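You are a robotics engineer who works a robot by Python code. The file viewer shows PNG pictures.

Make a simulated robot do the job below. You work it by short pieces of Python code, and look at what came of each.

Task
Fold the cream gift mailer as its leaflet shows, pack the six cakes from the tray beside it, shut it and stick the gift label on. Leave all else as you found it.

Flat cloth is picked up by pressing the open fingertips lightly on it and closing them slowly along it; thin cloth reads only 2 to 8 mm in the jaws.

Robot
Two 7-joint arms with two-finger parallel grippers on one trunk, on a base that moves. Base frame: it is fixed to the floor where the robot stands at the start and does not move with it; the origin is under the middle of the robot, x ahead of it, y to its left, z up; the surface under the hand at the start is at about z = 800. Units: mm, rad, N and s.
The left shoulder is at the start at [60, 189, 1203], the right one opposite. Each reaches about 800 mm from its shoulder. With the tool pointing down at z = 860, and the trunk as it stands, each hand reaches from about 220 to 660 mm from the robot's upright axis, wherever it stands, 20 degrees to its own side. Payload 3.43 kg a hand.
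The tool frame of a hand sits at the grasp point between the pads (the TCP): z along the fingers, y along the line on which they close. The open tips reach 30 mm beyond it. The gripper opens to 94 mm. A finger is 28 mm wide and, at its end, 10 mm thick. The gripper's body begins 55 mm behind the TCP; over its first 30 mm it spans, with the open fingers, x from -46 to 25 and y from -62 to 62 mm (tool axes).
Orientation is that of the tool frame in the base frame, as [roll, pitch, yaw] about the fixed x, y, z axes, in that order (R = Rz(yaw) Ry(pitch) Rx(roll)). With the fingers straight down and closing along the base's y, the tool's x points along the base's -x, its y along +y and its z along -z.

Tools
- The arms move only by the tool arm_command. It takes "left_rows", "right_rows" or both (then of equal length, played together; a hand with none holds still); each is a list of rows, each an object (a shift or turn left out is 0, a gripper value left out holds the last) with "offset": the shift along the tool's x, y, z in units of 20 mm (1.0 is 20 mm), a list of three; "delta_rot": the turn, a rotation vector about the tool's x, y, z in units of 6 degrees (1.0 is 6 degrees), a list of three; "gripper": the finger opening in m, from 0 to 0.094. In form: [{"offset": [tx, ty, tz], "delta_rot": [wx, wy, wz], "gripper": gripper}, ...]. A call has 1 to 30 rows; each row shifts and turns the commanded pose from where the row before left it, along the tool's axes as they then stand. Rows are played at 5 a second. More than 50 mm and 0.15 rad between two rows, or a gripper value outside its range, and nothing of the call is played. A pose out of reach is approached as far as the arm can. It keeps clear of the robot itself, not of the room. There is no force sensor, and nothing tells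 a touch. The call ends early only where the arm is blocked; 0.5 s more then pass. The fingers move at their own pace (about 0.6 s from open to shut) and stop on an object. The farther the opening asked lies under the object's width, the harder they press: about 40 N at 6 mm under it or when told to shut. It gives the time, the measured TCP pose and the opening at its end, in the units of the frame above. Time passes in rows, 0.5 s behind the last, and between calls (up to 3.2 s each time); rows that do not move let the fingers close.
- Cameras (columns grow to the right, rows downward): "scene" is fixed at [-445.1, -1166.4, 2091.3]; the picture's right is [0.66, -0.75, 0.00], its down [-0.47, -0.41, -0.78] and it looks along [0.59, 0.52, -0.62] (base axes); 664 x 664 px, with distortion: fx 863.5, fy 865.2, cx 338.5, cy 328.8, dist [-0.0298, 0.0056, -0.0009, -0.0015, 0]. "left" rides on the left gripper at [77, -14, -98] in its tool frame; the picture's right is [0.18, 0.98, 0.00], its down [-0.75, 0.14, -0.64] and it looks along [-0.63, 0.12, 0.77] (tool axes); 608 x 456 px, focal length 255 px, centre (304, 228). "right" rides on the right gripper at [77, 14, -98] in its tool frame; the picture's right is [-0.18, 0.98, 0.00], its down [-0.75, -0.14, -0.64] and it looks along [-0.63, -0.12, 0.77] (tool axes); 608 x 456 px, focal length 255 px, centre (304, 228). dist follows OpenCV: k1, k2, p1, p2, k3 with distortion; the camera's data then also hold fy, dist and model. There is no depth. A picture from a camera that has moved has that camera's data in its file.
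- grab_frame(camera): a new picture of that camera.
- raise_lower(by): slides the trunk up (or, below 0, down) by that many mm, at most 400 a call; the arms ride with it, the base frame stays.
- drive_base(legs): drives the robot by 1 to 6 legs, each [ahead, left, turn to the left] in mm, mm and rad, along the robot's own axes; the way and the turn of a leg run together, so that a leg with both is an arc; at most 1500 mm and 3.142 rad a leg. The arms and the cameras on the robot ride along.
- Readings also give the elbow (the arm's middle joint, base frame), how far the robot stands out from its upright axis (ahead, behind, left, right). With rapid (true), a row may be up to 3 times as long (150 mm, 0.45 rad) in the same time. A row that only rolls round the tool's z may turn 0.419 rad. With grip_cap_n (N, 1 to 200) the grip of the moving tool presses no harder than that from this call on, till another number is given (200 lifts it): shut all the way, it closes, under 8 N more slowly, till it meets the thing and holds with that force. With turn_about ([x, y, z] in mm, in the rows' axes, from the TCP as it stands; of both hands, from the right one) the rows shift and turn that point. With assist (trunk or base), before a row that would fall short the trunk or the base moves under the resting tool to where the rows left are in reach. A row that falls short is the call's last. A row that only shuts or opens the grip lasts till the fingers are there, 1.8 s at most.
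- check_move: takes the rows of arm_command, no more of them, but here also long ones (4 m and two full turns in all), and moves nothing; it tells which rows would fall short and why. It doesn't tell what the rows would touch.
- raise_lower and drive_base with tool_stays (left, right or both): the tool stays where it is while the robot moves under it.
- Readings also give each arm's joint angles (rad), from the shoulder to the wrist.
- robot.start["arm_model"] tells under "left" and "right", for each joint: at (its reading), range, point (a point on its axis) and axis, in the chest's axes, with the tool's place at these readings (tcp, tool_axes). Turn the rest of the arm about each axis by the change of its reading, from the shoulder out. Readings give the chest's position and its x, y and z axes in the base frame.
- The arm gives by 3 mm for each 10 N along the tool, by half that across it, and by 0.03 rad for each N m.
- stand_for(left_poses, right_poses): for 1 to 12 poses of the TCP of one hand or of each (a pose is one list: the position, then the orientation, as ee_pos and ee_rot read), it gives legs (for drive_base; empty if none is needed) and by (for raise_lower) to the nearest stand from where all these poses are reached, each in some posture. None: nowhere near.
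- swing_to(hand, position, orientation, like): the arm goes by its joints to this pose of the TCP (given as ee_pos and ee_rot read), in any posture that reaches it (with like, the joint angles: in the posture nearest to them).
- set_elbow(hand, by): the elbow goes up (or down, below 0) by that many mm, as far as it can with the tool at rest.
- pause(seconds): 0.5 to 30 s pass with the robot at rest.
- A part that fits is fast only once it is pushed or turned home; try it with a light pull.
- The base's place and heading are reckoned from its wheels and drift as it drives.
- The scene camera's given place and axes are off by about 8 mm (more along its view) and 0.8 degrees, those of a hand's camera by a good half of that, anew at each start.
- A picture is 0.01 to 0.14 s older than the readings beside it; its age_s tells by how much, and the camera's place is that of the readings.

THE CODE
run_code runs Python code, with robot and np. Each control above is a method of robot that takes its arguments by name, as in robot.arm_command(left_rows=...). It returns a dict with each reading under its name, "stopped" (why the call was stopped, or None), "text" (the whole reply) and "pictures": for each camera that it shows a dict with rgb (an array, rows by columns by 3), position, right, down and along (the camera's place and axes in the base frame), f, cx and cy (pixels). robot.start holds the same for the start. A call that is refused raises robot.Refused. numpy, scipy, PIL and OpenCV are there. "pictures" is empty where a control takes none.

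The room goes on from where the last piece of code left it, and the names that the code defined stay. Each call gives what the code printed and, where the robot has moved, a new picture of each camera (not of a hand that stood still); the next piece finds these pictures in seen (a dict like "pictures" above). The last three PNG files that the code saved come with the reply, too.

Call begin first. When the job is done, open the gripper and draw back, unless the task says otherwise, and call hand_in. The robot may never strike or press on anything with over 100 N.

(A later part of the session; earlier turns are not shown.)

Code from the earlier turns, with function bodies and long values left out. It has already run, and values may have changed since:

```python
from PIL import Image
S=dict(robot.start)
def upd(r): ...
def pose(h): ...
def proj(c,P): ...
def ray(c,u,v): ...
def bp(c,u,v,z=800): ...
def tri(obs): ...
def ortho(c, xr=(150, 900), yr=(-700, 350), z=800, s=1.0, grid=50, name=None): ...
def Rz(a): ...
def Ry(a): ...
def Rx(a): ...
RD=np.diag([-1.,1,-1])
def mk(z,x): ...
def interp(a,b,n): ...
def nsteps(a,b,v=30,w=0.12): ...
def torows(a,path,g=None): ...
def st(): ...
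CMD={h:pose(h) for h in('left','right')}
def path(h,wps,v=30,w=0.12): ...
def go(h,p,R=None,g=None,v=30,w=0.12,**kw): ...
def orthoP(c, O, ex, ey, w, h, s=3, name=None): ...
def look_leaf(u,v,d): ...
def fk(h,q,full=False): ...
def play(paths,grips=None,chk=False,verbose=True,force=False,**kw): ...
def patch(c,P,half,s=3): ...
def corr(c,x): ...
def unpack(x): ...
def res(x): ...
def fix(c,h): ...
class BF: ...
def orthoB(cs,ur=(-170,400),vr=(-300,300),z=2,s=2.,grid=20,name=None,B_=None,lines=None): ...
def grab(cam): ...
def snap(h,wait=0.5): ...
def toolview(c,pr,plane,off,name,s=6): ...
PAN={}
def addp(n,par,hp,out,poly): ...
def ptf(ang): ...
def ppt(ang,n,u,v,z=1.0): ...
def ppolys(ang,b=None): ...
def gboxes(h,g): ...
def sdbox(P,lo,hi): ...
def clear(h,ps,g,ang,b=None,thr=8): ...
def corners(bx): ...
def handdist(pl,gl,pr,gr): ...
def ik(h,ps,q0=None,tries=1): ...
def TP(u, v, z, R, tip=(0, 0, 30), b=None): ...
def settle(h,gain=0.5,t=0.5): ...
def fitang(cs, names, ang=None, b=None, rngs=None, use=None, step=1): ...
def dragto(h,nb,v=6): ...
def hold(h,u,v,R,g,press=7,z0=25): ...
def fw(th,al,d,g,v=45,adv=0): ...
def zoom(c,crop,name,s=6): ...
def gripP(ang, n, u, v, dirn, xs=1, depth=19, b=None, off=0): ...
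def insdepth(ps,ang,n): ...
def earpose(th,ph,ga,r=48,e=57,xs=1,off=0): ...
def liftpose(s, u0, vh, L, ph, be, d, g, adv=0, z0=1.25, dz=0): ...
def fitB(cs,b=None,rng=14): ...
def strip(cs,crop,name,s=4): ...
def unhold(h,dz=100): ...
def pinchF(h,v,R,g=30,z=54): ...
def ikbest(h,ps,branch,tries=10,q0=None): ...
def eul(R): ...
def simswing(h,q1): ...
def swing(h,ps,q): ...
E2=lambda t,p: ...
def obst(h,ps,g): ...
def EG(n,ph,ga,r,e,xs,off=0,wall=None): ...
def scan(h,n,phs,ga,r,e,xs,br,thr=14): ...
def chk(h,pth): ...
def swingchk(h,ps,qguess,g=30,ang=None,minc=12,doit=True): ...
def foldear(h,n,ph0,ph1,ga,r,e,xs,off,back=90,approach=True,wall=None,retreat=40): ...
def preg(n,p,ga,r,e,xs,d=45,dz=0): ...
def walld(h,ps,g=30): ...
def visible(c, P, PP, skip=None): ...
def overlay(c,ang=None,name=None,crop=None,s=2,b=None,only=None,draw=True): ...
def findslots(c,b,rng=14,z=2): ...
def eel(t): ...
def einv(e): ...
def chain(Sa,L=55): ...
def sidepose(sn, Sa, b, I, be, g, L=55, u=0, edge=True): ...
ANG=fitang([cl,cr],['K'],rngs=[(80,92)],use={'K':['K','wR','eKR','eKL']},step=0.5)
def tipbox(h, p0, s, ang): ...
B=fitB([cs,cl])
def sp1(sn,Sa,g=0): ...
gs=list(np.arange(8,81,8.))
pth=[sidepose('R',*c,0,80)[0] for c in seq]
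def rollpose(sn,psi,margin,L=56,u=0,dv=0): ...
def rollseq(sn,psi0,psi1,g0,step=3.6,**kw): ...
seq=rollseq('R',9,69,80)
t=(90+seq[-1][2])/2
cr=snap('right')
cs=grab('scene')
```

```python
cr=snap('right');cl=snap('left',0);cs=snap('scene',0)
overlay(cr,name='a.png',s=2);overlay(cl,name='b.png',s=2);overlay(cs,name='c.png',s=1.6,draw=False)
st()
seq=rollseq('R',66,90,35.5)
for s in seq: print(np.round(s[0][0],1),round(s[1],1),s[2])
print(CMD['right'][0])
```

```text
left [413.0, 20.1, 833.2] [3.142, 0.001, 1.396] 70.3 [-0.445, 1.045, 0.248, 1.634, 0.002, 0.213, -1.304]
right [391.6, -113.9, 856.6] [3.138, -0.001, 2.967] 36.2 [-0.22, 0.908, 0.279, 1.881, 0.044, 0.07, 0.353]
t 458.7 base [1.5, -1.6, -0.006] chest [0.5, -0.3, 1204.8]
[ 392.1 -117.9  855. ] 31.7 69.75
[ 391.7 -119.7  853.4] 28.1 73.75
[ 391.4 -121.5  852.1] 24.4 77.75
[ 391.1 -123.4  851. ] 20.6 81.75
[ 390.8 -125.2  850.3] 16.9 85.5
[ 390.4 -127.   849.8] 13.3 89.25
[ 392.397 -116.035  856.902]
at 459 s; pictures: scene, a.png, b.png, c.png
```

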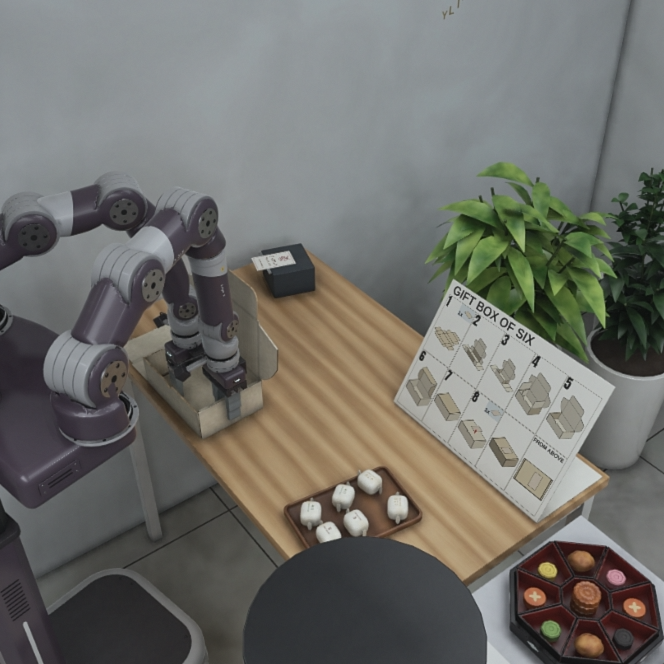

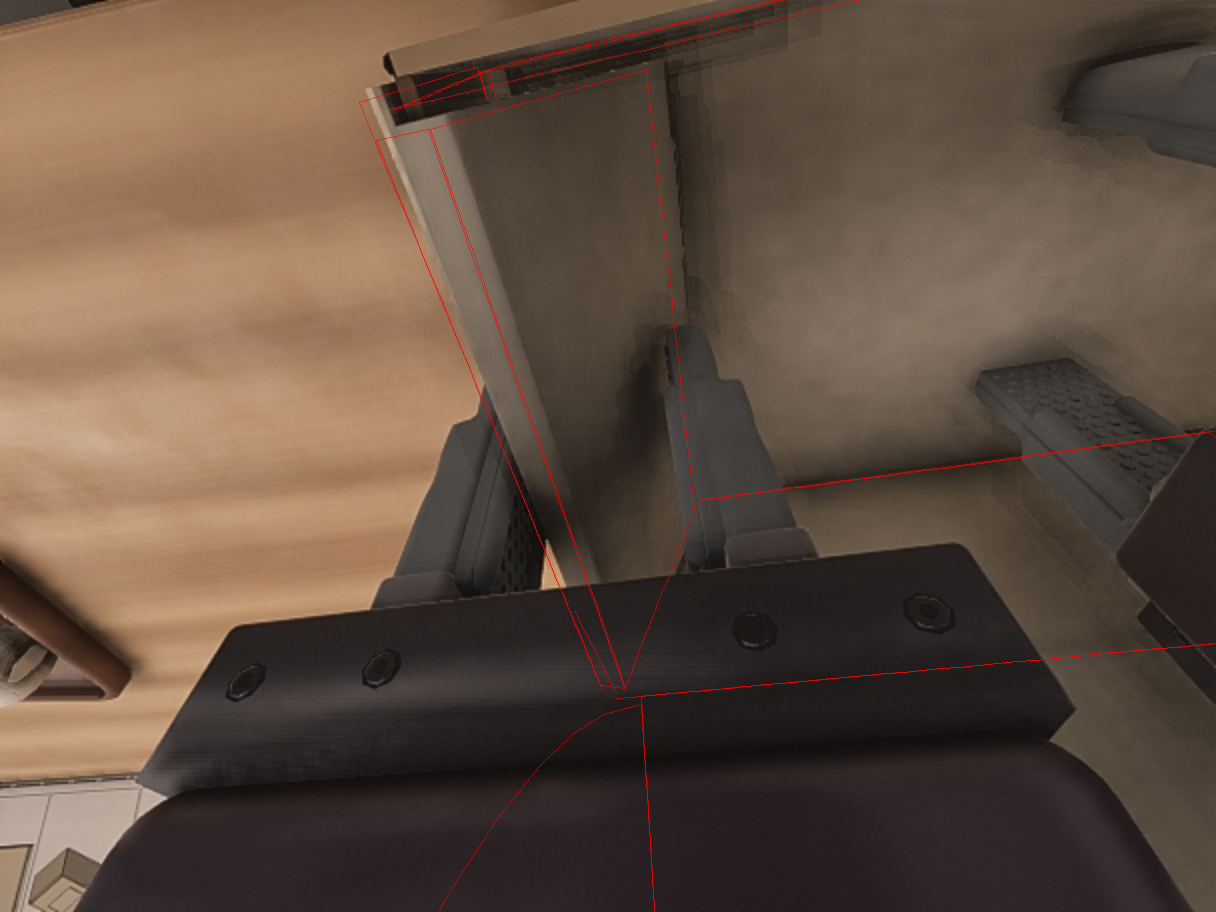

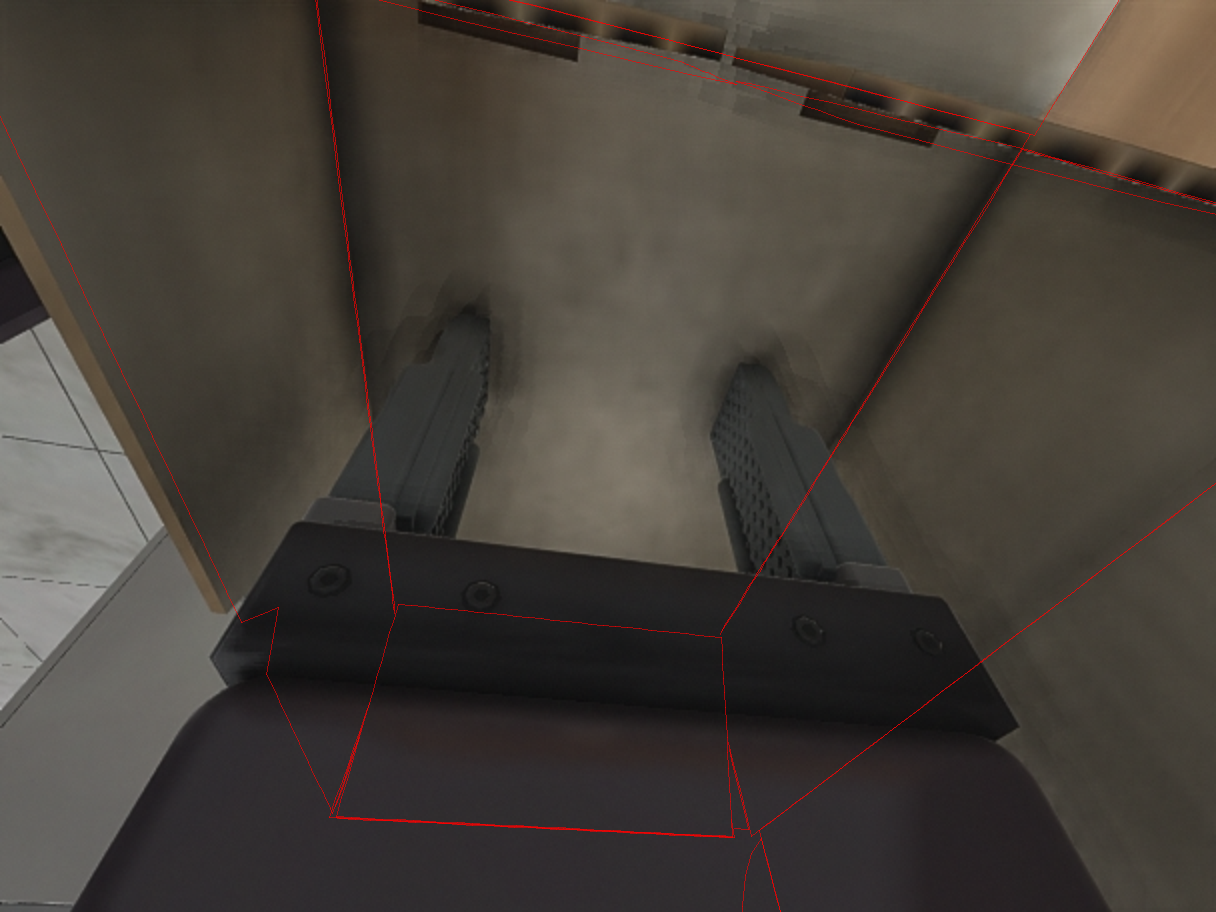

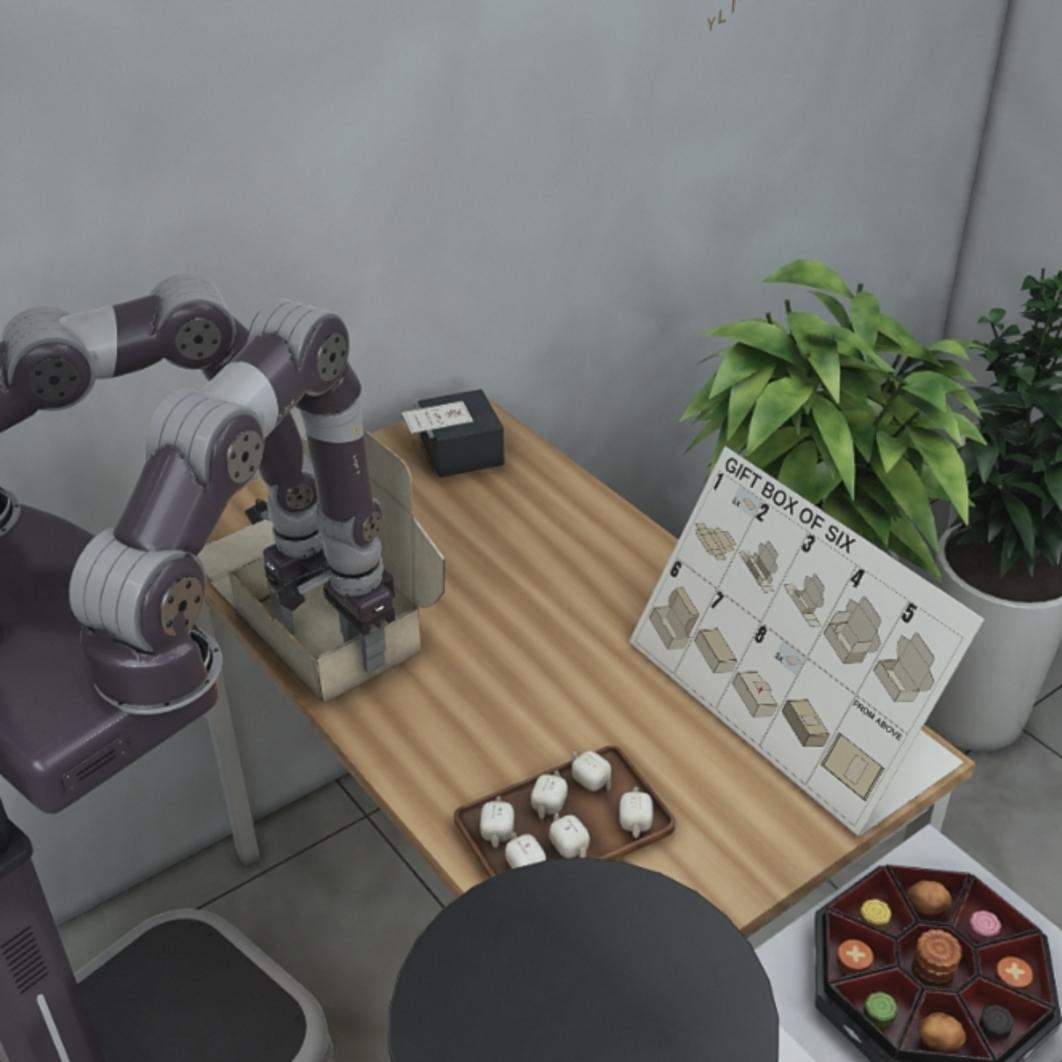

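```python
sq=seq[:4]
P=[];G=[]
for s in sq:
    P+= [s[0],s[0]]; G+=[s[1],s[1]]
play({'right':P},{'right':G})
ANG['bR']=ANG['IR']=(90+81.75)/2
cr=snap('right');overlay(cr,name='a.png',s=2);st()
```

```text
right at [ 392.2 -118.4  857.2] err [1.1 5.  6.2] [ 0.8 -0.3  0.2] w 23.9
left [413.3, 20.0, 833.2] [3.14, 0.001, 1.401] 70.2 [-0.443, 1.047, 0.246, 1.63, 0.003, 0.216, -1.302]
right [392.2, -118.5, 857.2] [3.127, 0.004, 2.966] 23.9 [-0.199, 0.885, 0.332, 1.852, 0.213, 0.068, 0.162]
t 461.3 base [1.5, -1.6, -0.006] chest [-0.3, 0.4, 1204.2]
at 461 s; pictures: scene, right, a.png
```

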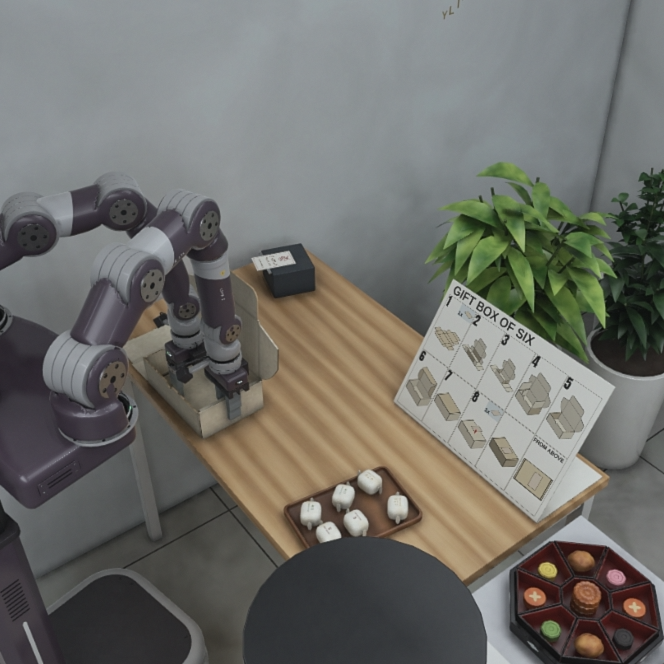

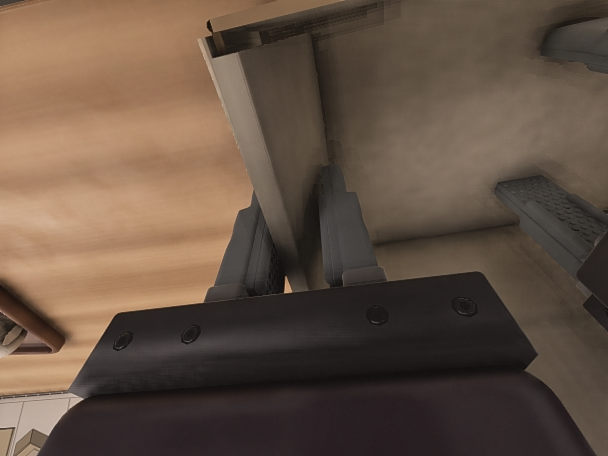

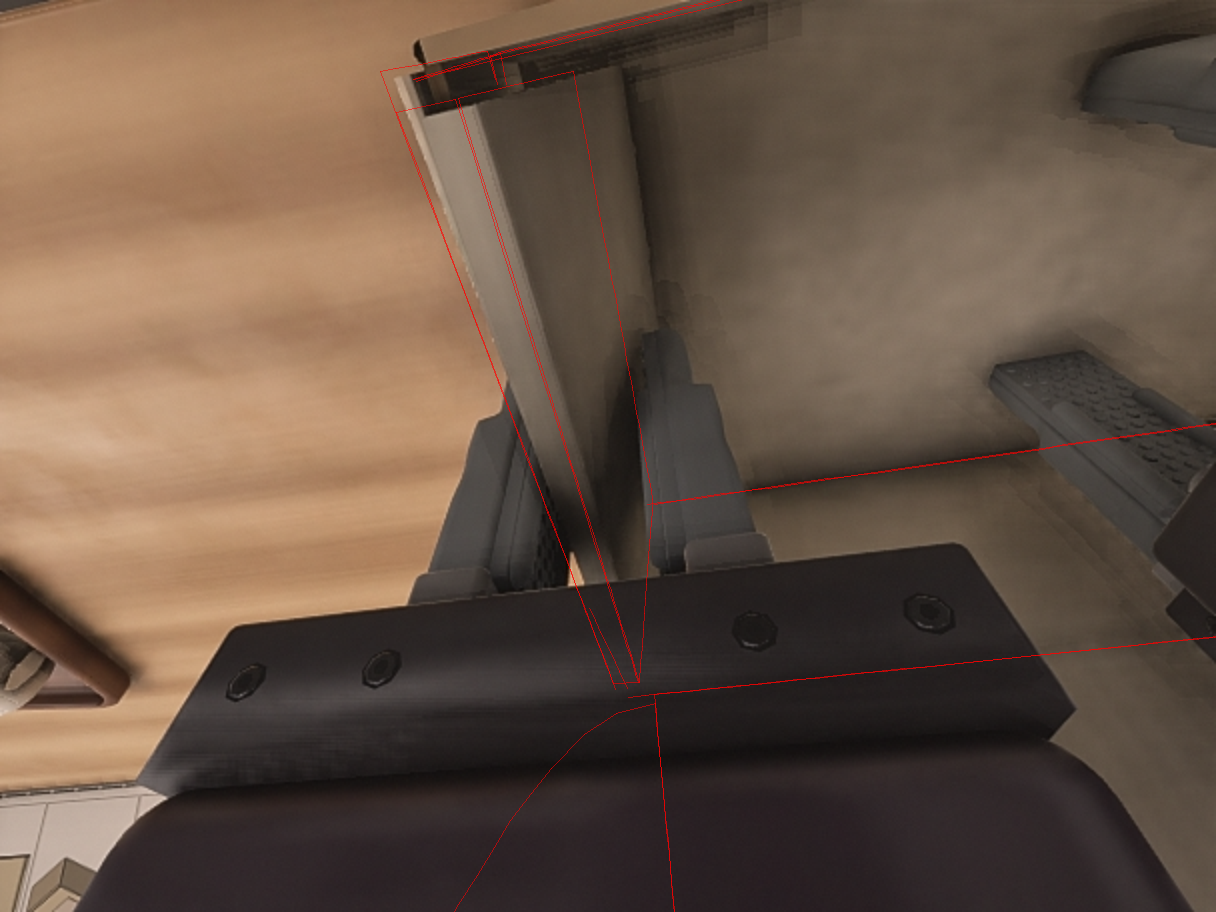

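```python
p,R=pose('right')
go('right',np.array([392.0,-120.0,858.5]),CMD['right'][1],v=2.5)
cr=snap('right');st()
def enh(c,crop,name,s=5,lo=None,hi=None):
    a=c['rgb'][crop[1]:crop[3],crop[0]:crop[2]].astype(float);g=a.mean(2)
    lo=np.percentile(g,1) if lo is None else lo;hi=np.percentile(g,97) if hi is None else hi
    a=np.clip((a-lo)/(hi-lo),0,1)*255
    Image.fromarray(a.astype(np.uint8)).resize((int(a.shape[1]*s),int(a.shape[0]*s)),Image.BICUBIC).save(name)
enh(cr,(190,0,400,300),'a.png',4,20,130)
```

```text
right at [ 391.9 -120.2  858.6] err [-0.1 -0.2  0.1] [ 0.6 -0.4  0.3] w 22.2
left [413.1, 20.0, 833.4] [-3.141, 0.002, 1.395] 70.3 [-0.443, 1.042, 0.25, 1.637, 0.005, 0.211, -1.309]
right [391.7, -120.2, 858.6] [3.13, 0.005, 2.968] 22.2 [-0.204, 0.904, 0.281, 1.895, 0.119, 0.052, 0.262]
t 463.2 base [1.5, -1.6, -0.006] chest [0.7, -1.3, 1204.9]
at 463 s; pictures: scene, a.png
```

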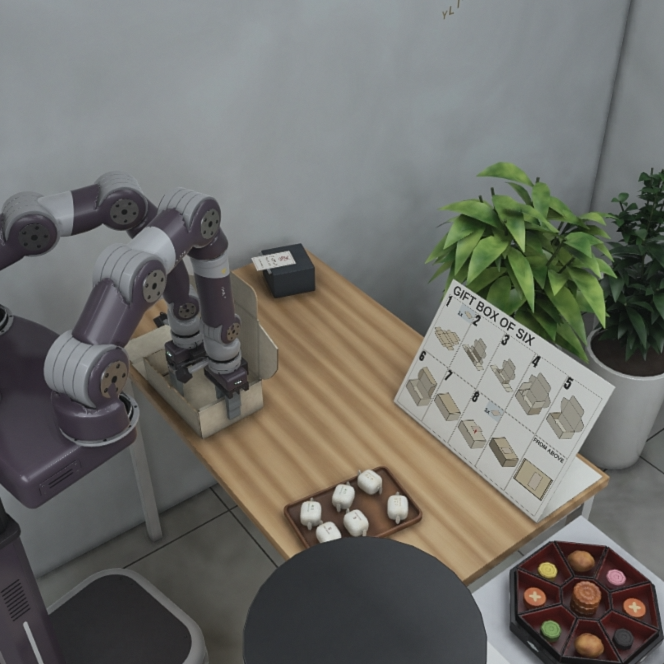

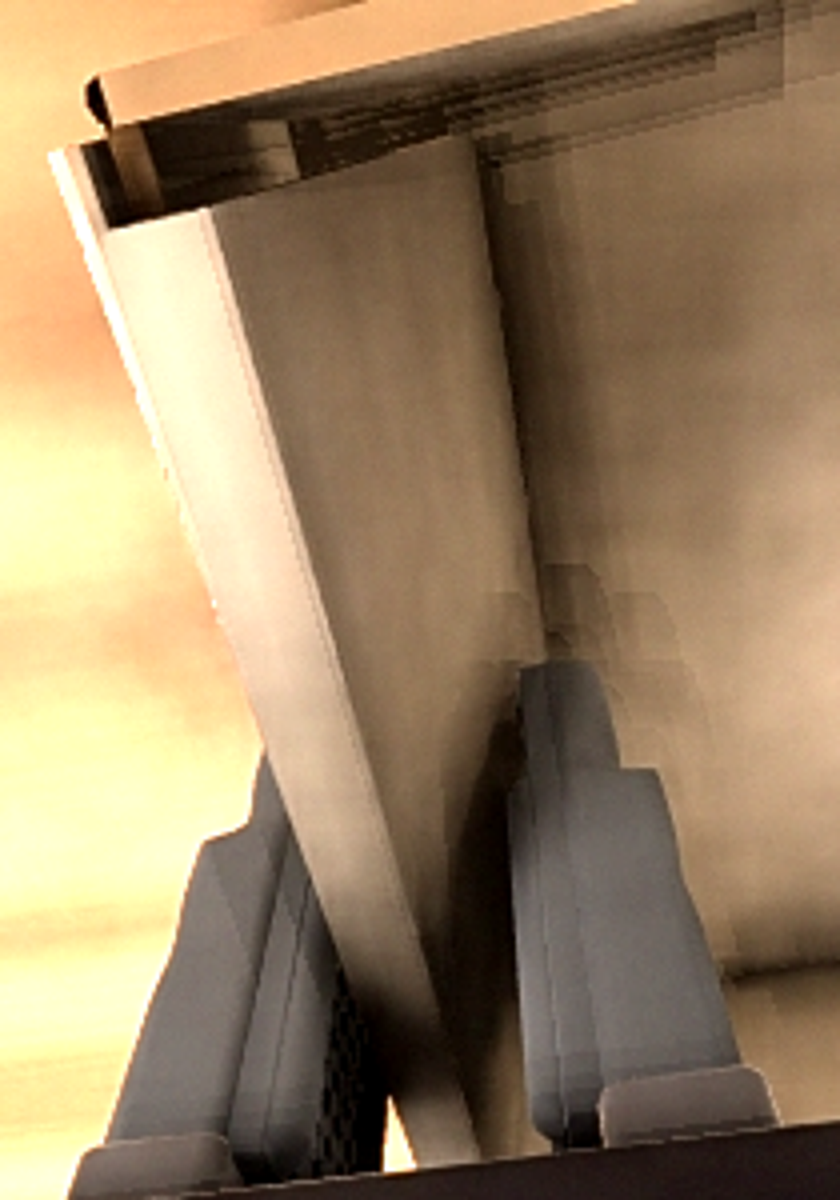

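```python
R=CMD['right'][1]
vdir=B.R@np.array([0,1.,0])
p=CMD['right'][0].copy()
for g in [17,13.5]:
    p=p-vdir*1.9+[0,0,0.4]
    play({'right':[(p,R)]*3},{'right':g})
cr=snap('right');st();enh(cr,(190,0,400,300),'a.png',4,20,130)
```

```text
right at [ 390.9 -120.6  857.2] err [-0.8  1.3 -1.7] [ 0.8 -0.4  0. ] w 19.5
right at [ 391.4 -121.4  857.7] err [ 0.1  2.3 -1.6] [ 0.6 -0.2 -0.1] w 15.5
left [413.3, 20.3, 833.4] [-3.141, 0.002, 1.395] 70.3 [-0.443, 1.044, 0.248, 1.637, 0.005, 0.211, -1.307]
right [391.4, -121.4, 857.9] [3.129, 0.004, 2.964] 15.5 [-0.195, 0.892, 0.297, 1.888, 0.122, 0.056, 0.251]
t 465.3 base [1.5, -1.6, -0.006] chest [1.6, -0.4, 1204.5]
at 465 s; pictures: scene, right, a.png
```

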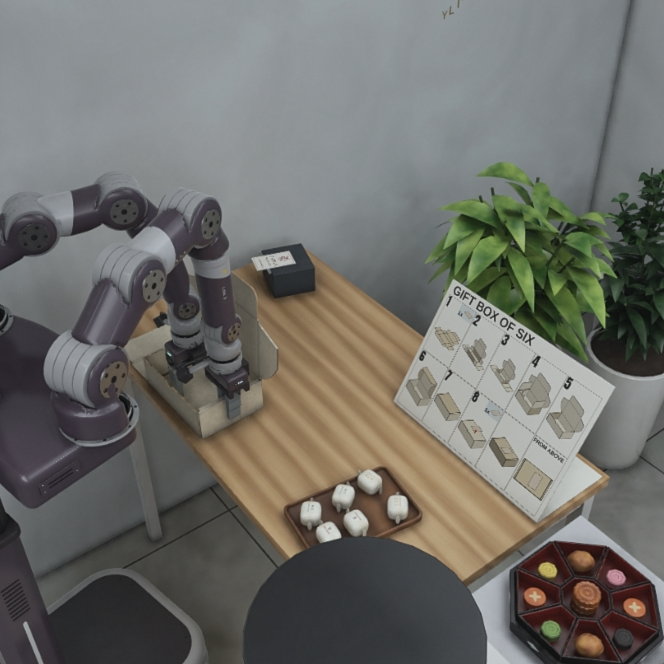

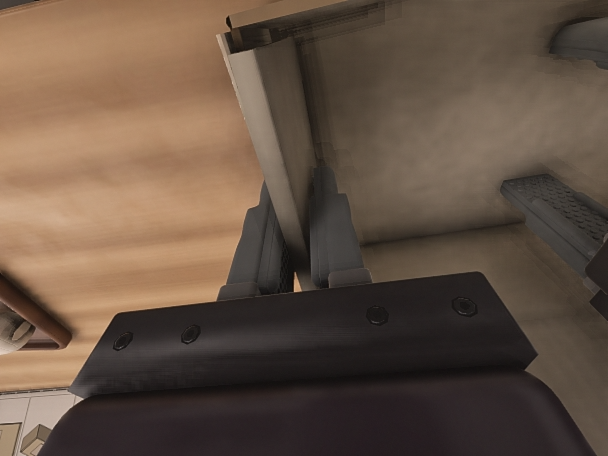

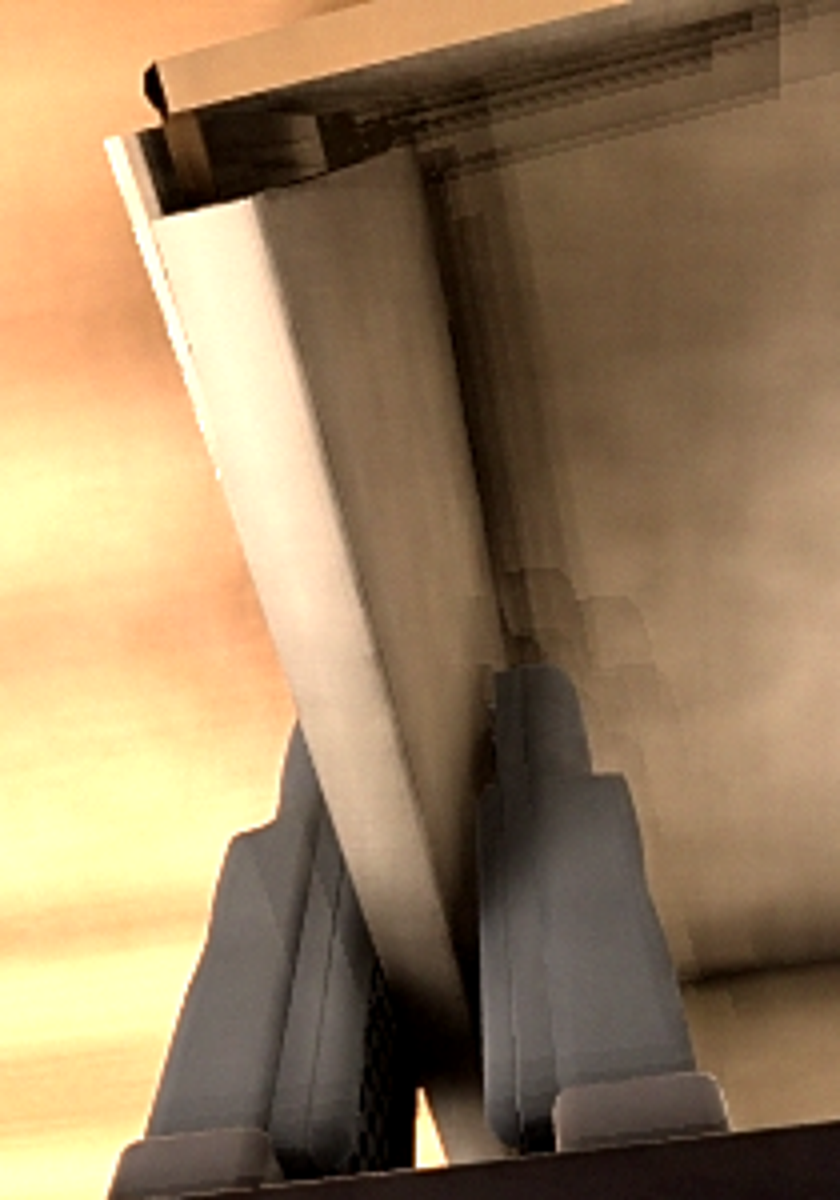

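```python
for z in (802.5,805,807):
    for (a,b_) in [(415,150),(460,400),(500,630)]:
        print(z,np.round(B.l(bp(cr,190+a/4-.5+.125,b_/4-.5+.125,z)),1),end=' ')
    print()
for z in (874.5,877):
    for (a,b_) in [(105,140),(155,218),(262,198),(300,720),(460,1000)]:
        print(z,np.round(B.l(bp(cr,190+a/4-.5+.125,b_/4-.5+.125,z)),1),end=' ')
    print()
print(B.l(pose('right')[0]))
```

```text
802.5 [-69.2 -98.7   2.5] 802.5 [-41.8 -98.5   2.5] 802.5 [ -8.5 -98.5   2.5] 
805 [-69.3 -98.6   5. ] 805 [-42.4 -98.4   5. ] 805 [ -9.7 -98.4   5. ] 
807 [-69.4 -98.5   7. ] 807 [-42.9 -98.4   7. ] 807 [-10.6 -98.3   7. ] 
874.5 [ -76.9 -114.6   74.5] 874.5 [ -72.7 -113.1   74.5] 874.5 [ -72.4 -106.3   74.5] 874.5 [ -37.  -114.3   74.5] 874.5 [  -1.5 -107.2   74.5] 
877 [ -76.9 -113.9   77. ] 877 [ -72.8 -112.5   77. ] 877 [ -72.5 -105.9   77. ] 877 [ -38.3 -113.6   77. ] 877 [  -3.9 -106.8   77. ] 
[  -0.03  -107.512   57.9  ]
at 465 s; pictures: none, as the robot has not moved
```

```python
def rotB(ps,piv,Q,dp=(0,0,0)):
    Qw=B.R@Q@B.R.T;o=B.w(*piv);return o+Qw@(ps[0]-o)+B.R@np.array(dp,float),Qw@ps[1]
p0=(CMD['right'][0]+vdir*1.0,CMD['right'][1])
P=[rotB(p0,(0,-115,74),Rx(-t),(0,0,0.18*t)) for t in np.arange(1,6.1,1)]
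play({'right':P})
cr=snap('right');st();enh(cr,(190,0,400,300),'a.png',4,20,130)
```

```text
right at [ 390.5 -123.3  859.4] err [-0.7  1.  -0.4] [ 1.3 -0.6 -0.1] w 15.6
left [412.9, 20.1, 833.4] [-3.141, 0.002, 1.39] 70.3 [-0.443, 1.063, 0.25, 1.623, 0.007, 0.204, -1.314]
right [390.5, -123.3, 859.4] [-3.06, 0.005, 2.962] 15.5 [-0.243, 0.81, 0.496, 1.726, -0.517, 0.157, 0.935]
t 467.3 base [1.5, -1.6, -0.006] chest [0.7, -1.1, 1212.3]
at 467 s; pictures: scene, right, a.png
```

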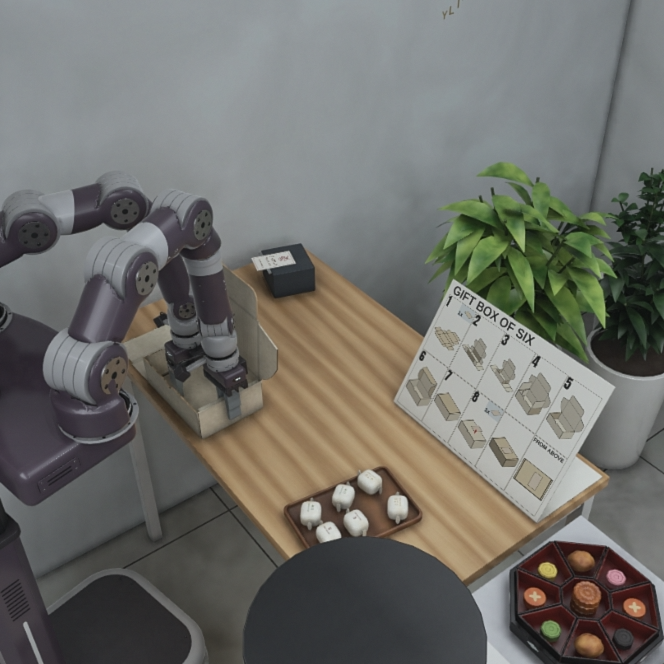

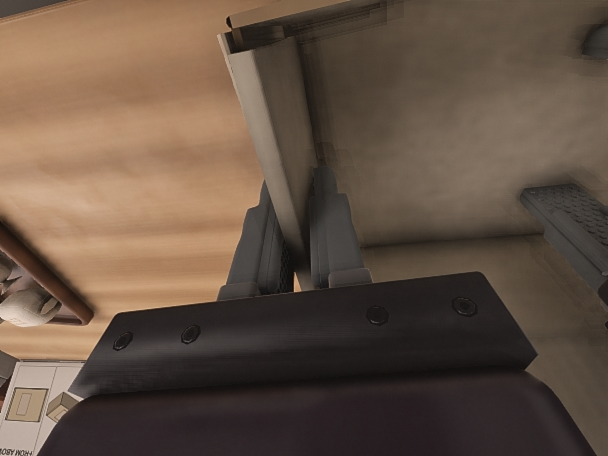

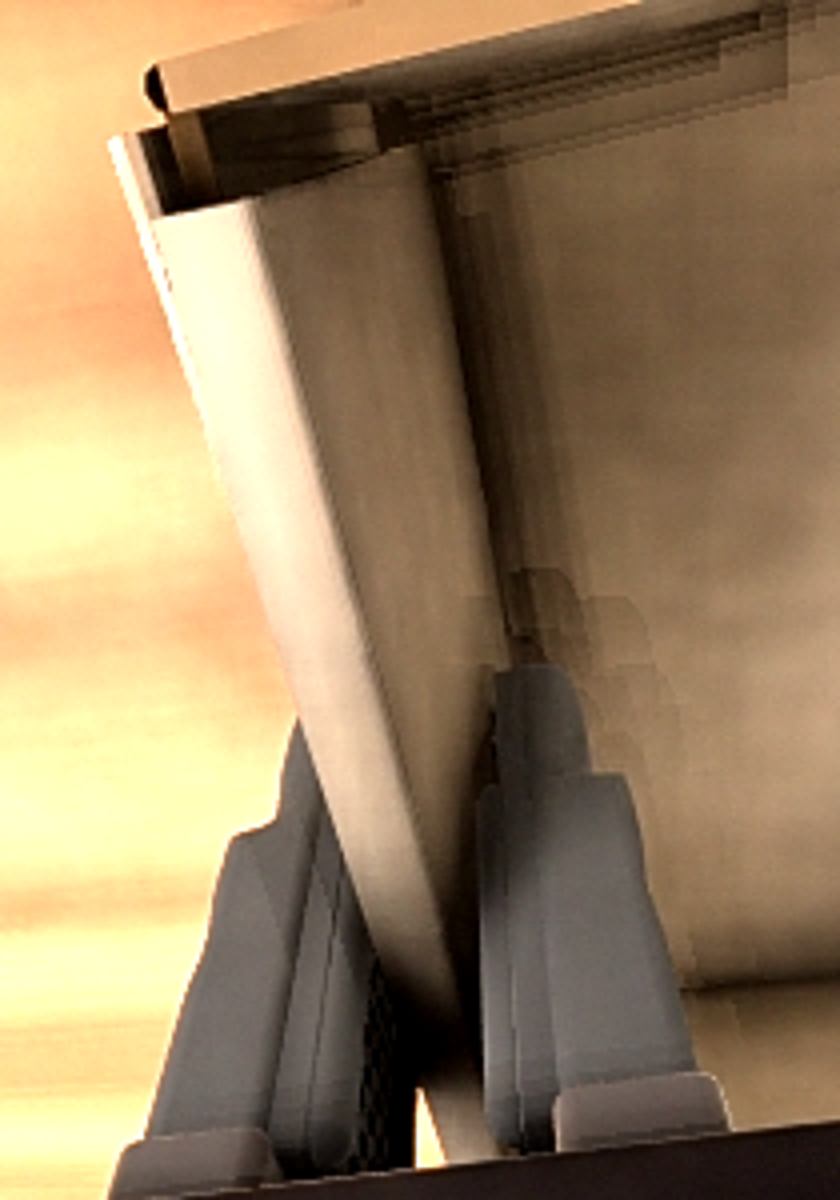

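```python
def meas(c,pts,zs,org=(190,0),s=4):
    for z in zs:
        print(z,[tuple(np.round(B.l(bp(c,org[0]+(a+.5)/s-.5,org[1]+(b_+.5)/s-.5,z))[:2],1)) for a,b_ in pts])
meas(cr,[(420,150),(465,400),(505,630)],(802.5,806))
meas(cr,[(108,140),(155,218),(255,198),(300,720),(455,1000)],(874.5,877))
for t in (6,8,10,12):
    ps=rotB(p0,(0,-115,74),Rx(-t),(0,0,0.18*t));print(t,handdist(pose('left'),70,ps,15))
print(S['left_elbow'] if 'left_elbow' in S else [k for k in S])
```

```text
802.5 [(np.float64(-69.3), np.float64(-105.8)), (np.float64(-41.9), np.float64(-105.5)), (np.float64(-8.6), np.float64(-105.4))]
806 [(np.float64(-69.5), np.float64(-105.4)), (np.float64(-42.8), np.float64(-105.1)), (np.float64(-10.2), np.float64(-105.0))]
874.5 [(np.float64(-77.2), np.float64(-115.8)), (np.float64(-73.0), np.float64(-114.5)), (np.float64(-72.8), np.float64(-107.8)), (np.float64(-36.6), np.float64(-115.7)), (np.float64(-1.2), np.float64(-108.9))]
877 [(np.float64(-77.2), np.float64(-114.9)), (np.float64(-73.1), np.float64(-113.6)), (np.float64(-73.0), np.float64(-107.2)), (np.float64(-38.0), np.float64(-114.8)), (np.float64(-3.7), np.float64(-108.2))]
6 (42.4, 'blk', 'body')
8 (35.4, 'wrist', 'wrist')
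10 (27.9, 'wrist', 'wrist')
12 (20.3, 'wrist', 'wrist')
[332.0, 59.2, 1294.0]
at 467 s; pictures: none, as the robot has not moved
```

```python
P=[rotB(p0,(0,-115,74),Rx(-t),(0,-0.3*(t-6),0.18*6)) for t in np.arange(6.75,9.1,0.75)]
play({'right':P})
cr=snap('right');st();enh(cr,(190,0,400,300),'a.png',4,20,130)
```

```text
right at [ 391.9 -124.1  859.6] err [1.  1.9 0. ] [ 1.4 -0.4  0.2] w 16.5
left [413.2, 20.0, 833.5] [3.141, 0.004, 1.394] 70.3 [-0.443, 1.061, 0.25, 1.623, 0.014, 0.204, -1.318]
right [391.9, -124.2, 859.5] [-3.01, 0.003, 2.966] 16.5 [-0.267, 0.799, 0.531, 1.681, -0.585, 0.22, 1.019]
t 469.0 base [1.5, -1.6, -0.006] chest [1.0, -0.8, 1212.3]
at 469 s; pictures: scene, a.png
```

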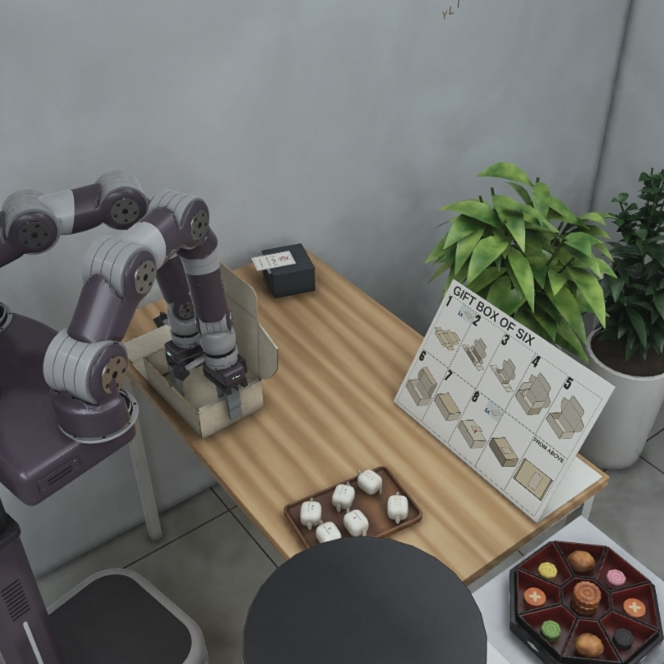

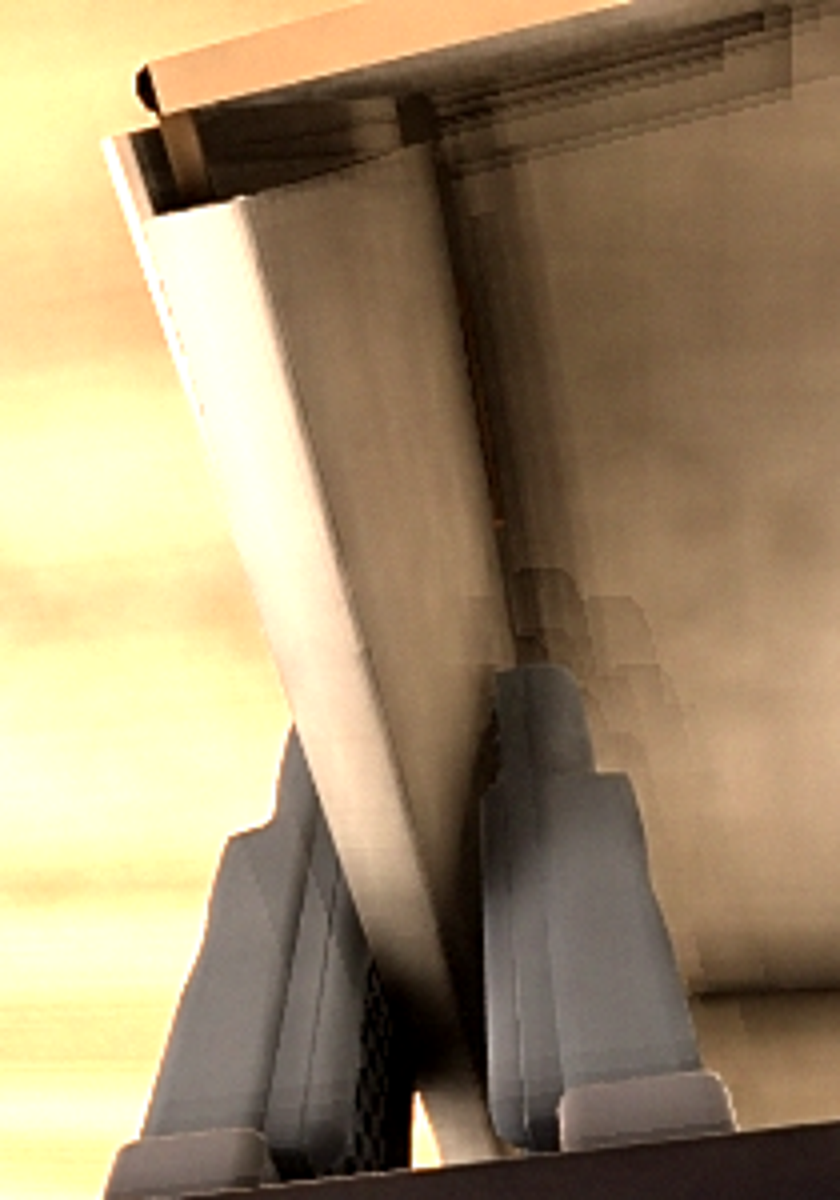

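```python
meas(cr,[(432,150),(478,400),(513,630)],(802.5,))
p,R=CMD['right']
go('right',p+[0,0,-6],R,v=2)
cr1=snap('right');enh(cr1,(190,0,400,300),'a.png',4,20,130)
go('right',p+[0,0,-2],R,v=2)
go('right',*CMD['right'],g=24)
cr=snap('right');st();enh(cr,(190,0,400,300),'b.png',4,20,130)
```

```text
802.5 [(np.float64(-68.7), np.float64(-107.7)), (np.float64(-41.3), np.float64(-107.0)), (np.float64(-8.2), np.float64(-107.3))]
right at [ 390.4 -123.9  858.3] err [-0.5  2.1  4.7] [ 1.4 -0.4  0.2] w 16.5
right at [ 390.3 -123.9  858.2] err [-0.6  2.1  0.6] [ 1.4 -0.4  0.2] w 16.5
right at [ 389.9 -123.9  857.9] err [-1.   2.1  0.3] [0.  0.2 0.2] w 23.7
left [413.2, 19.9, 833.2] [3.14, 0.001, 1.393] 70.3 [-0.445, 1.063, 0.25, 1.621, 0.005, 0.206, -1.309]
right [390.0, -123.8, 858.0] [-2.984, -0.003, 2.966] 23.7 [-0.279, 0.806, 0.534, 1.662, -0.599, 0.251, 1.044]
t 472.2 base [1.5, -1.6, -0.006] chest [0.0, -0.4, 1211.5]
at 472 s; pictures: scene, right, a.png, b.png
```

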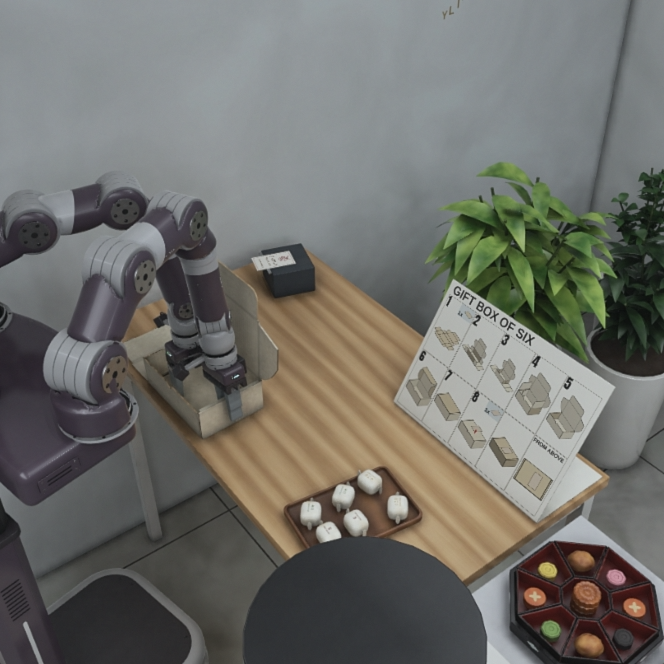

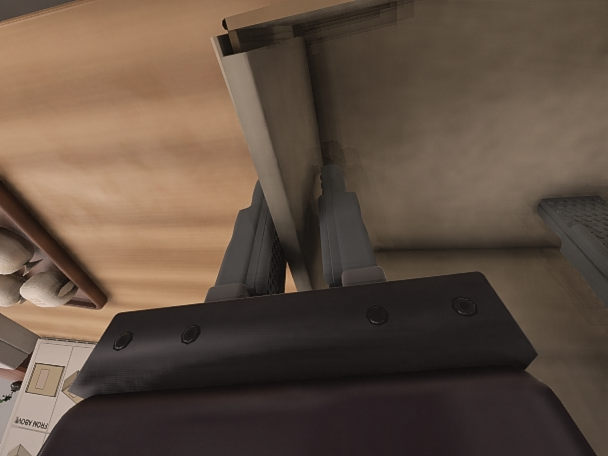

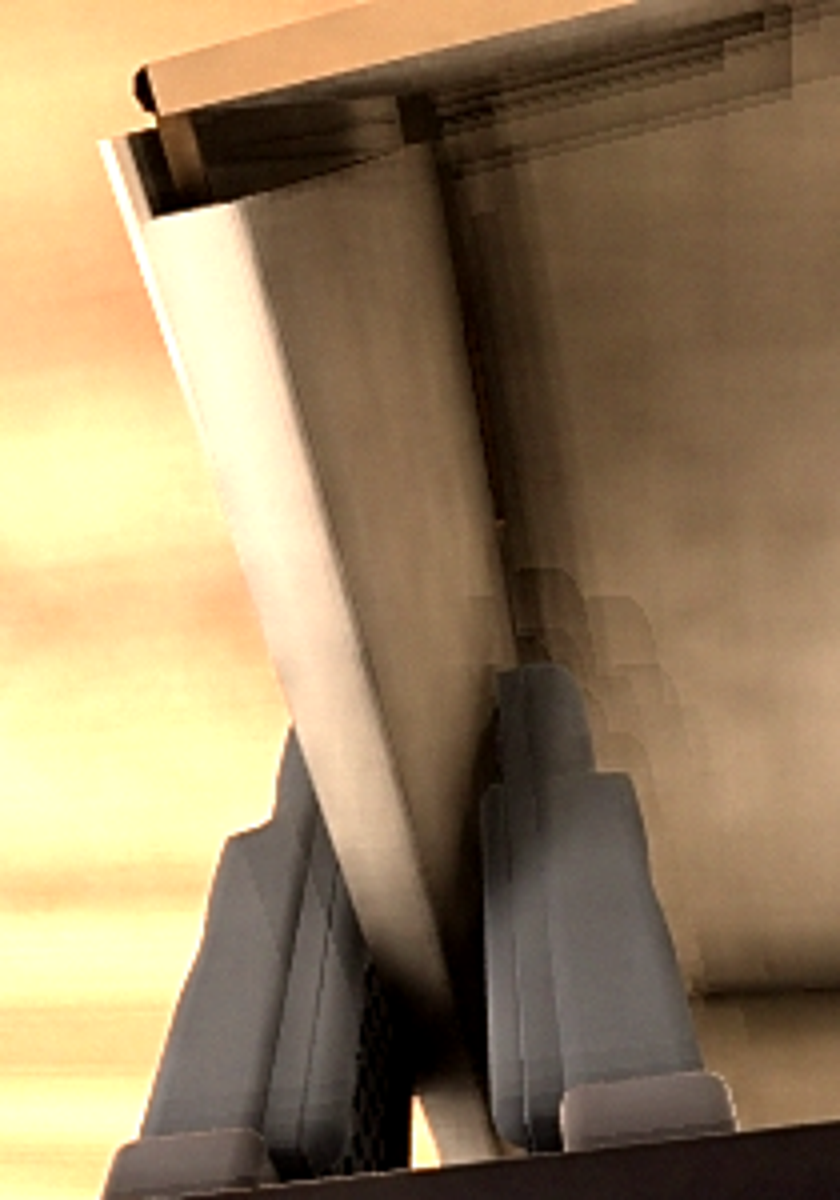

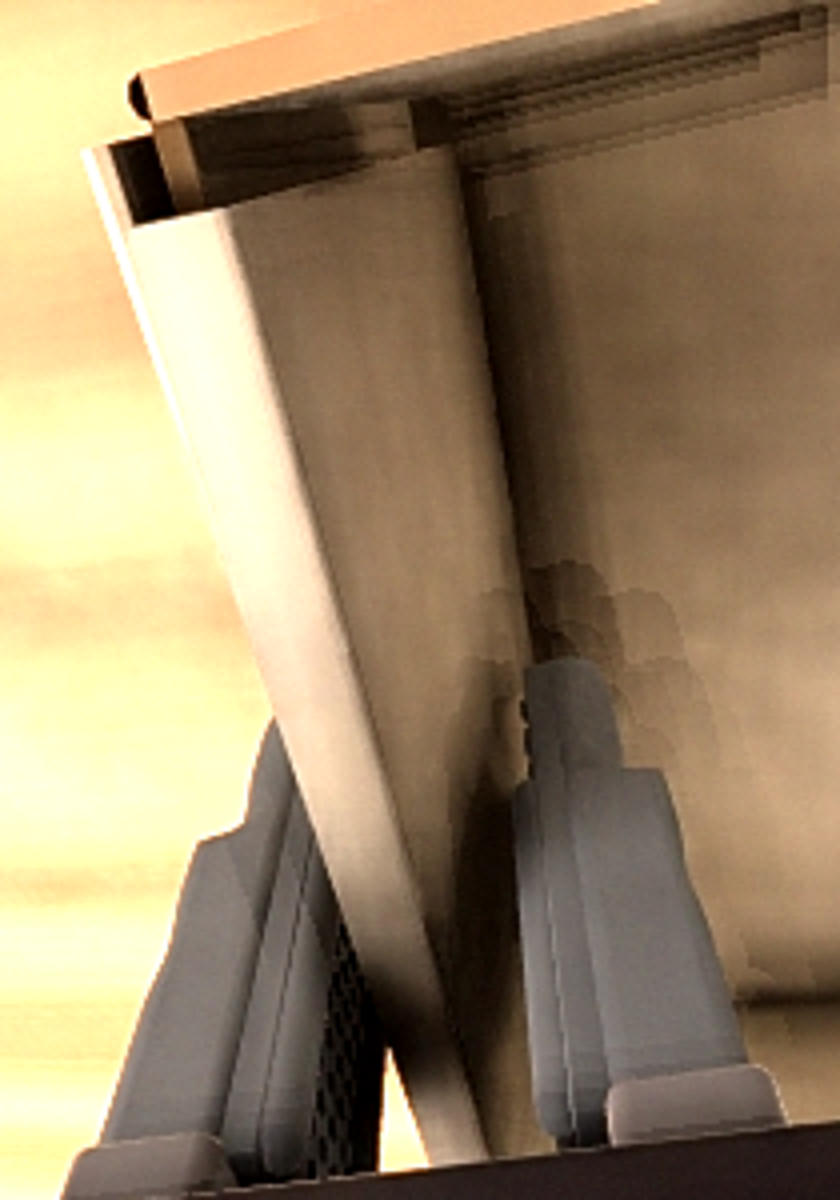

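```python
meas(cr,[(455,150),(498,400),(530,630)],(802.5,))
meas(cr,[(85,152),(130,228),(230,208),(280,720),(435,1000)],(875.5,))
go('right',*CMD['right'],g=32)
go('right',*TP(0,-112,32,RD),g=44,v=6,w=0.04)
cr=snap('right');st();enh(cr,(190,0,400,300),'b.png',4,20,130)
ANG['bR']=ANG['IR']=90
overlay(cr,name='a.png',s=2)
```

```text
802.5 [(np.float64(-69.0), np.float64(-106.6)), (np.float64(-41.8), np.float64(-105.9)), (np.float64(-9.0), np.float64(-106.3))]
875.5 [(np.float64(-76.7), np.float64(-116.5)), (np.float64(-72.6), np.float64(-115.3)), (np.float64(-72.5), np.float64(-108.5)), (np.float64(-37.4), np.float64(-116.3)), (np.float64(-3.2), np.float64(-109.7))]
right at [ 390.5 -124.2  858.5] err [-0.4  1.8  0.9] [0.  0.2 0.2] w 31.6
right at [ 391.6 -124.4  863.2] err [1.  1.4 1.2] [-0.1  0.   0. ] w 43.5
left [413.2, 19.9, 833.2] [3.14, 0.001, 1.393] 70.3 [-0.443, 1.063, 0.25, 1.621, 0.003, 0.206, -1.309]
right [391.3, -124.4, 863.1] [-3.139, 0.0, 2.964] 43.5 [-0.195, 0.93, 0.239, 1.918, -0.051, 0.054, 0.422]
t 474.5 base [1.5, -1.6, -0.006] chest [0.0, -0.5, 1211.5]
at 475 s; pictures: scene, right, b.png, a.png
```

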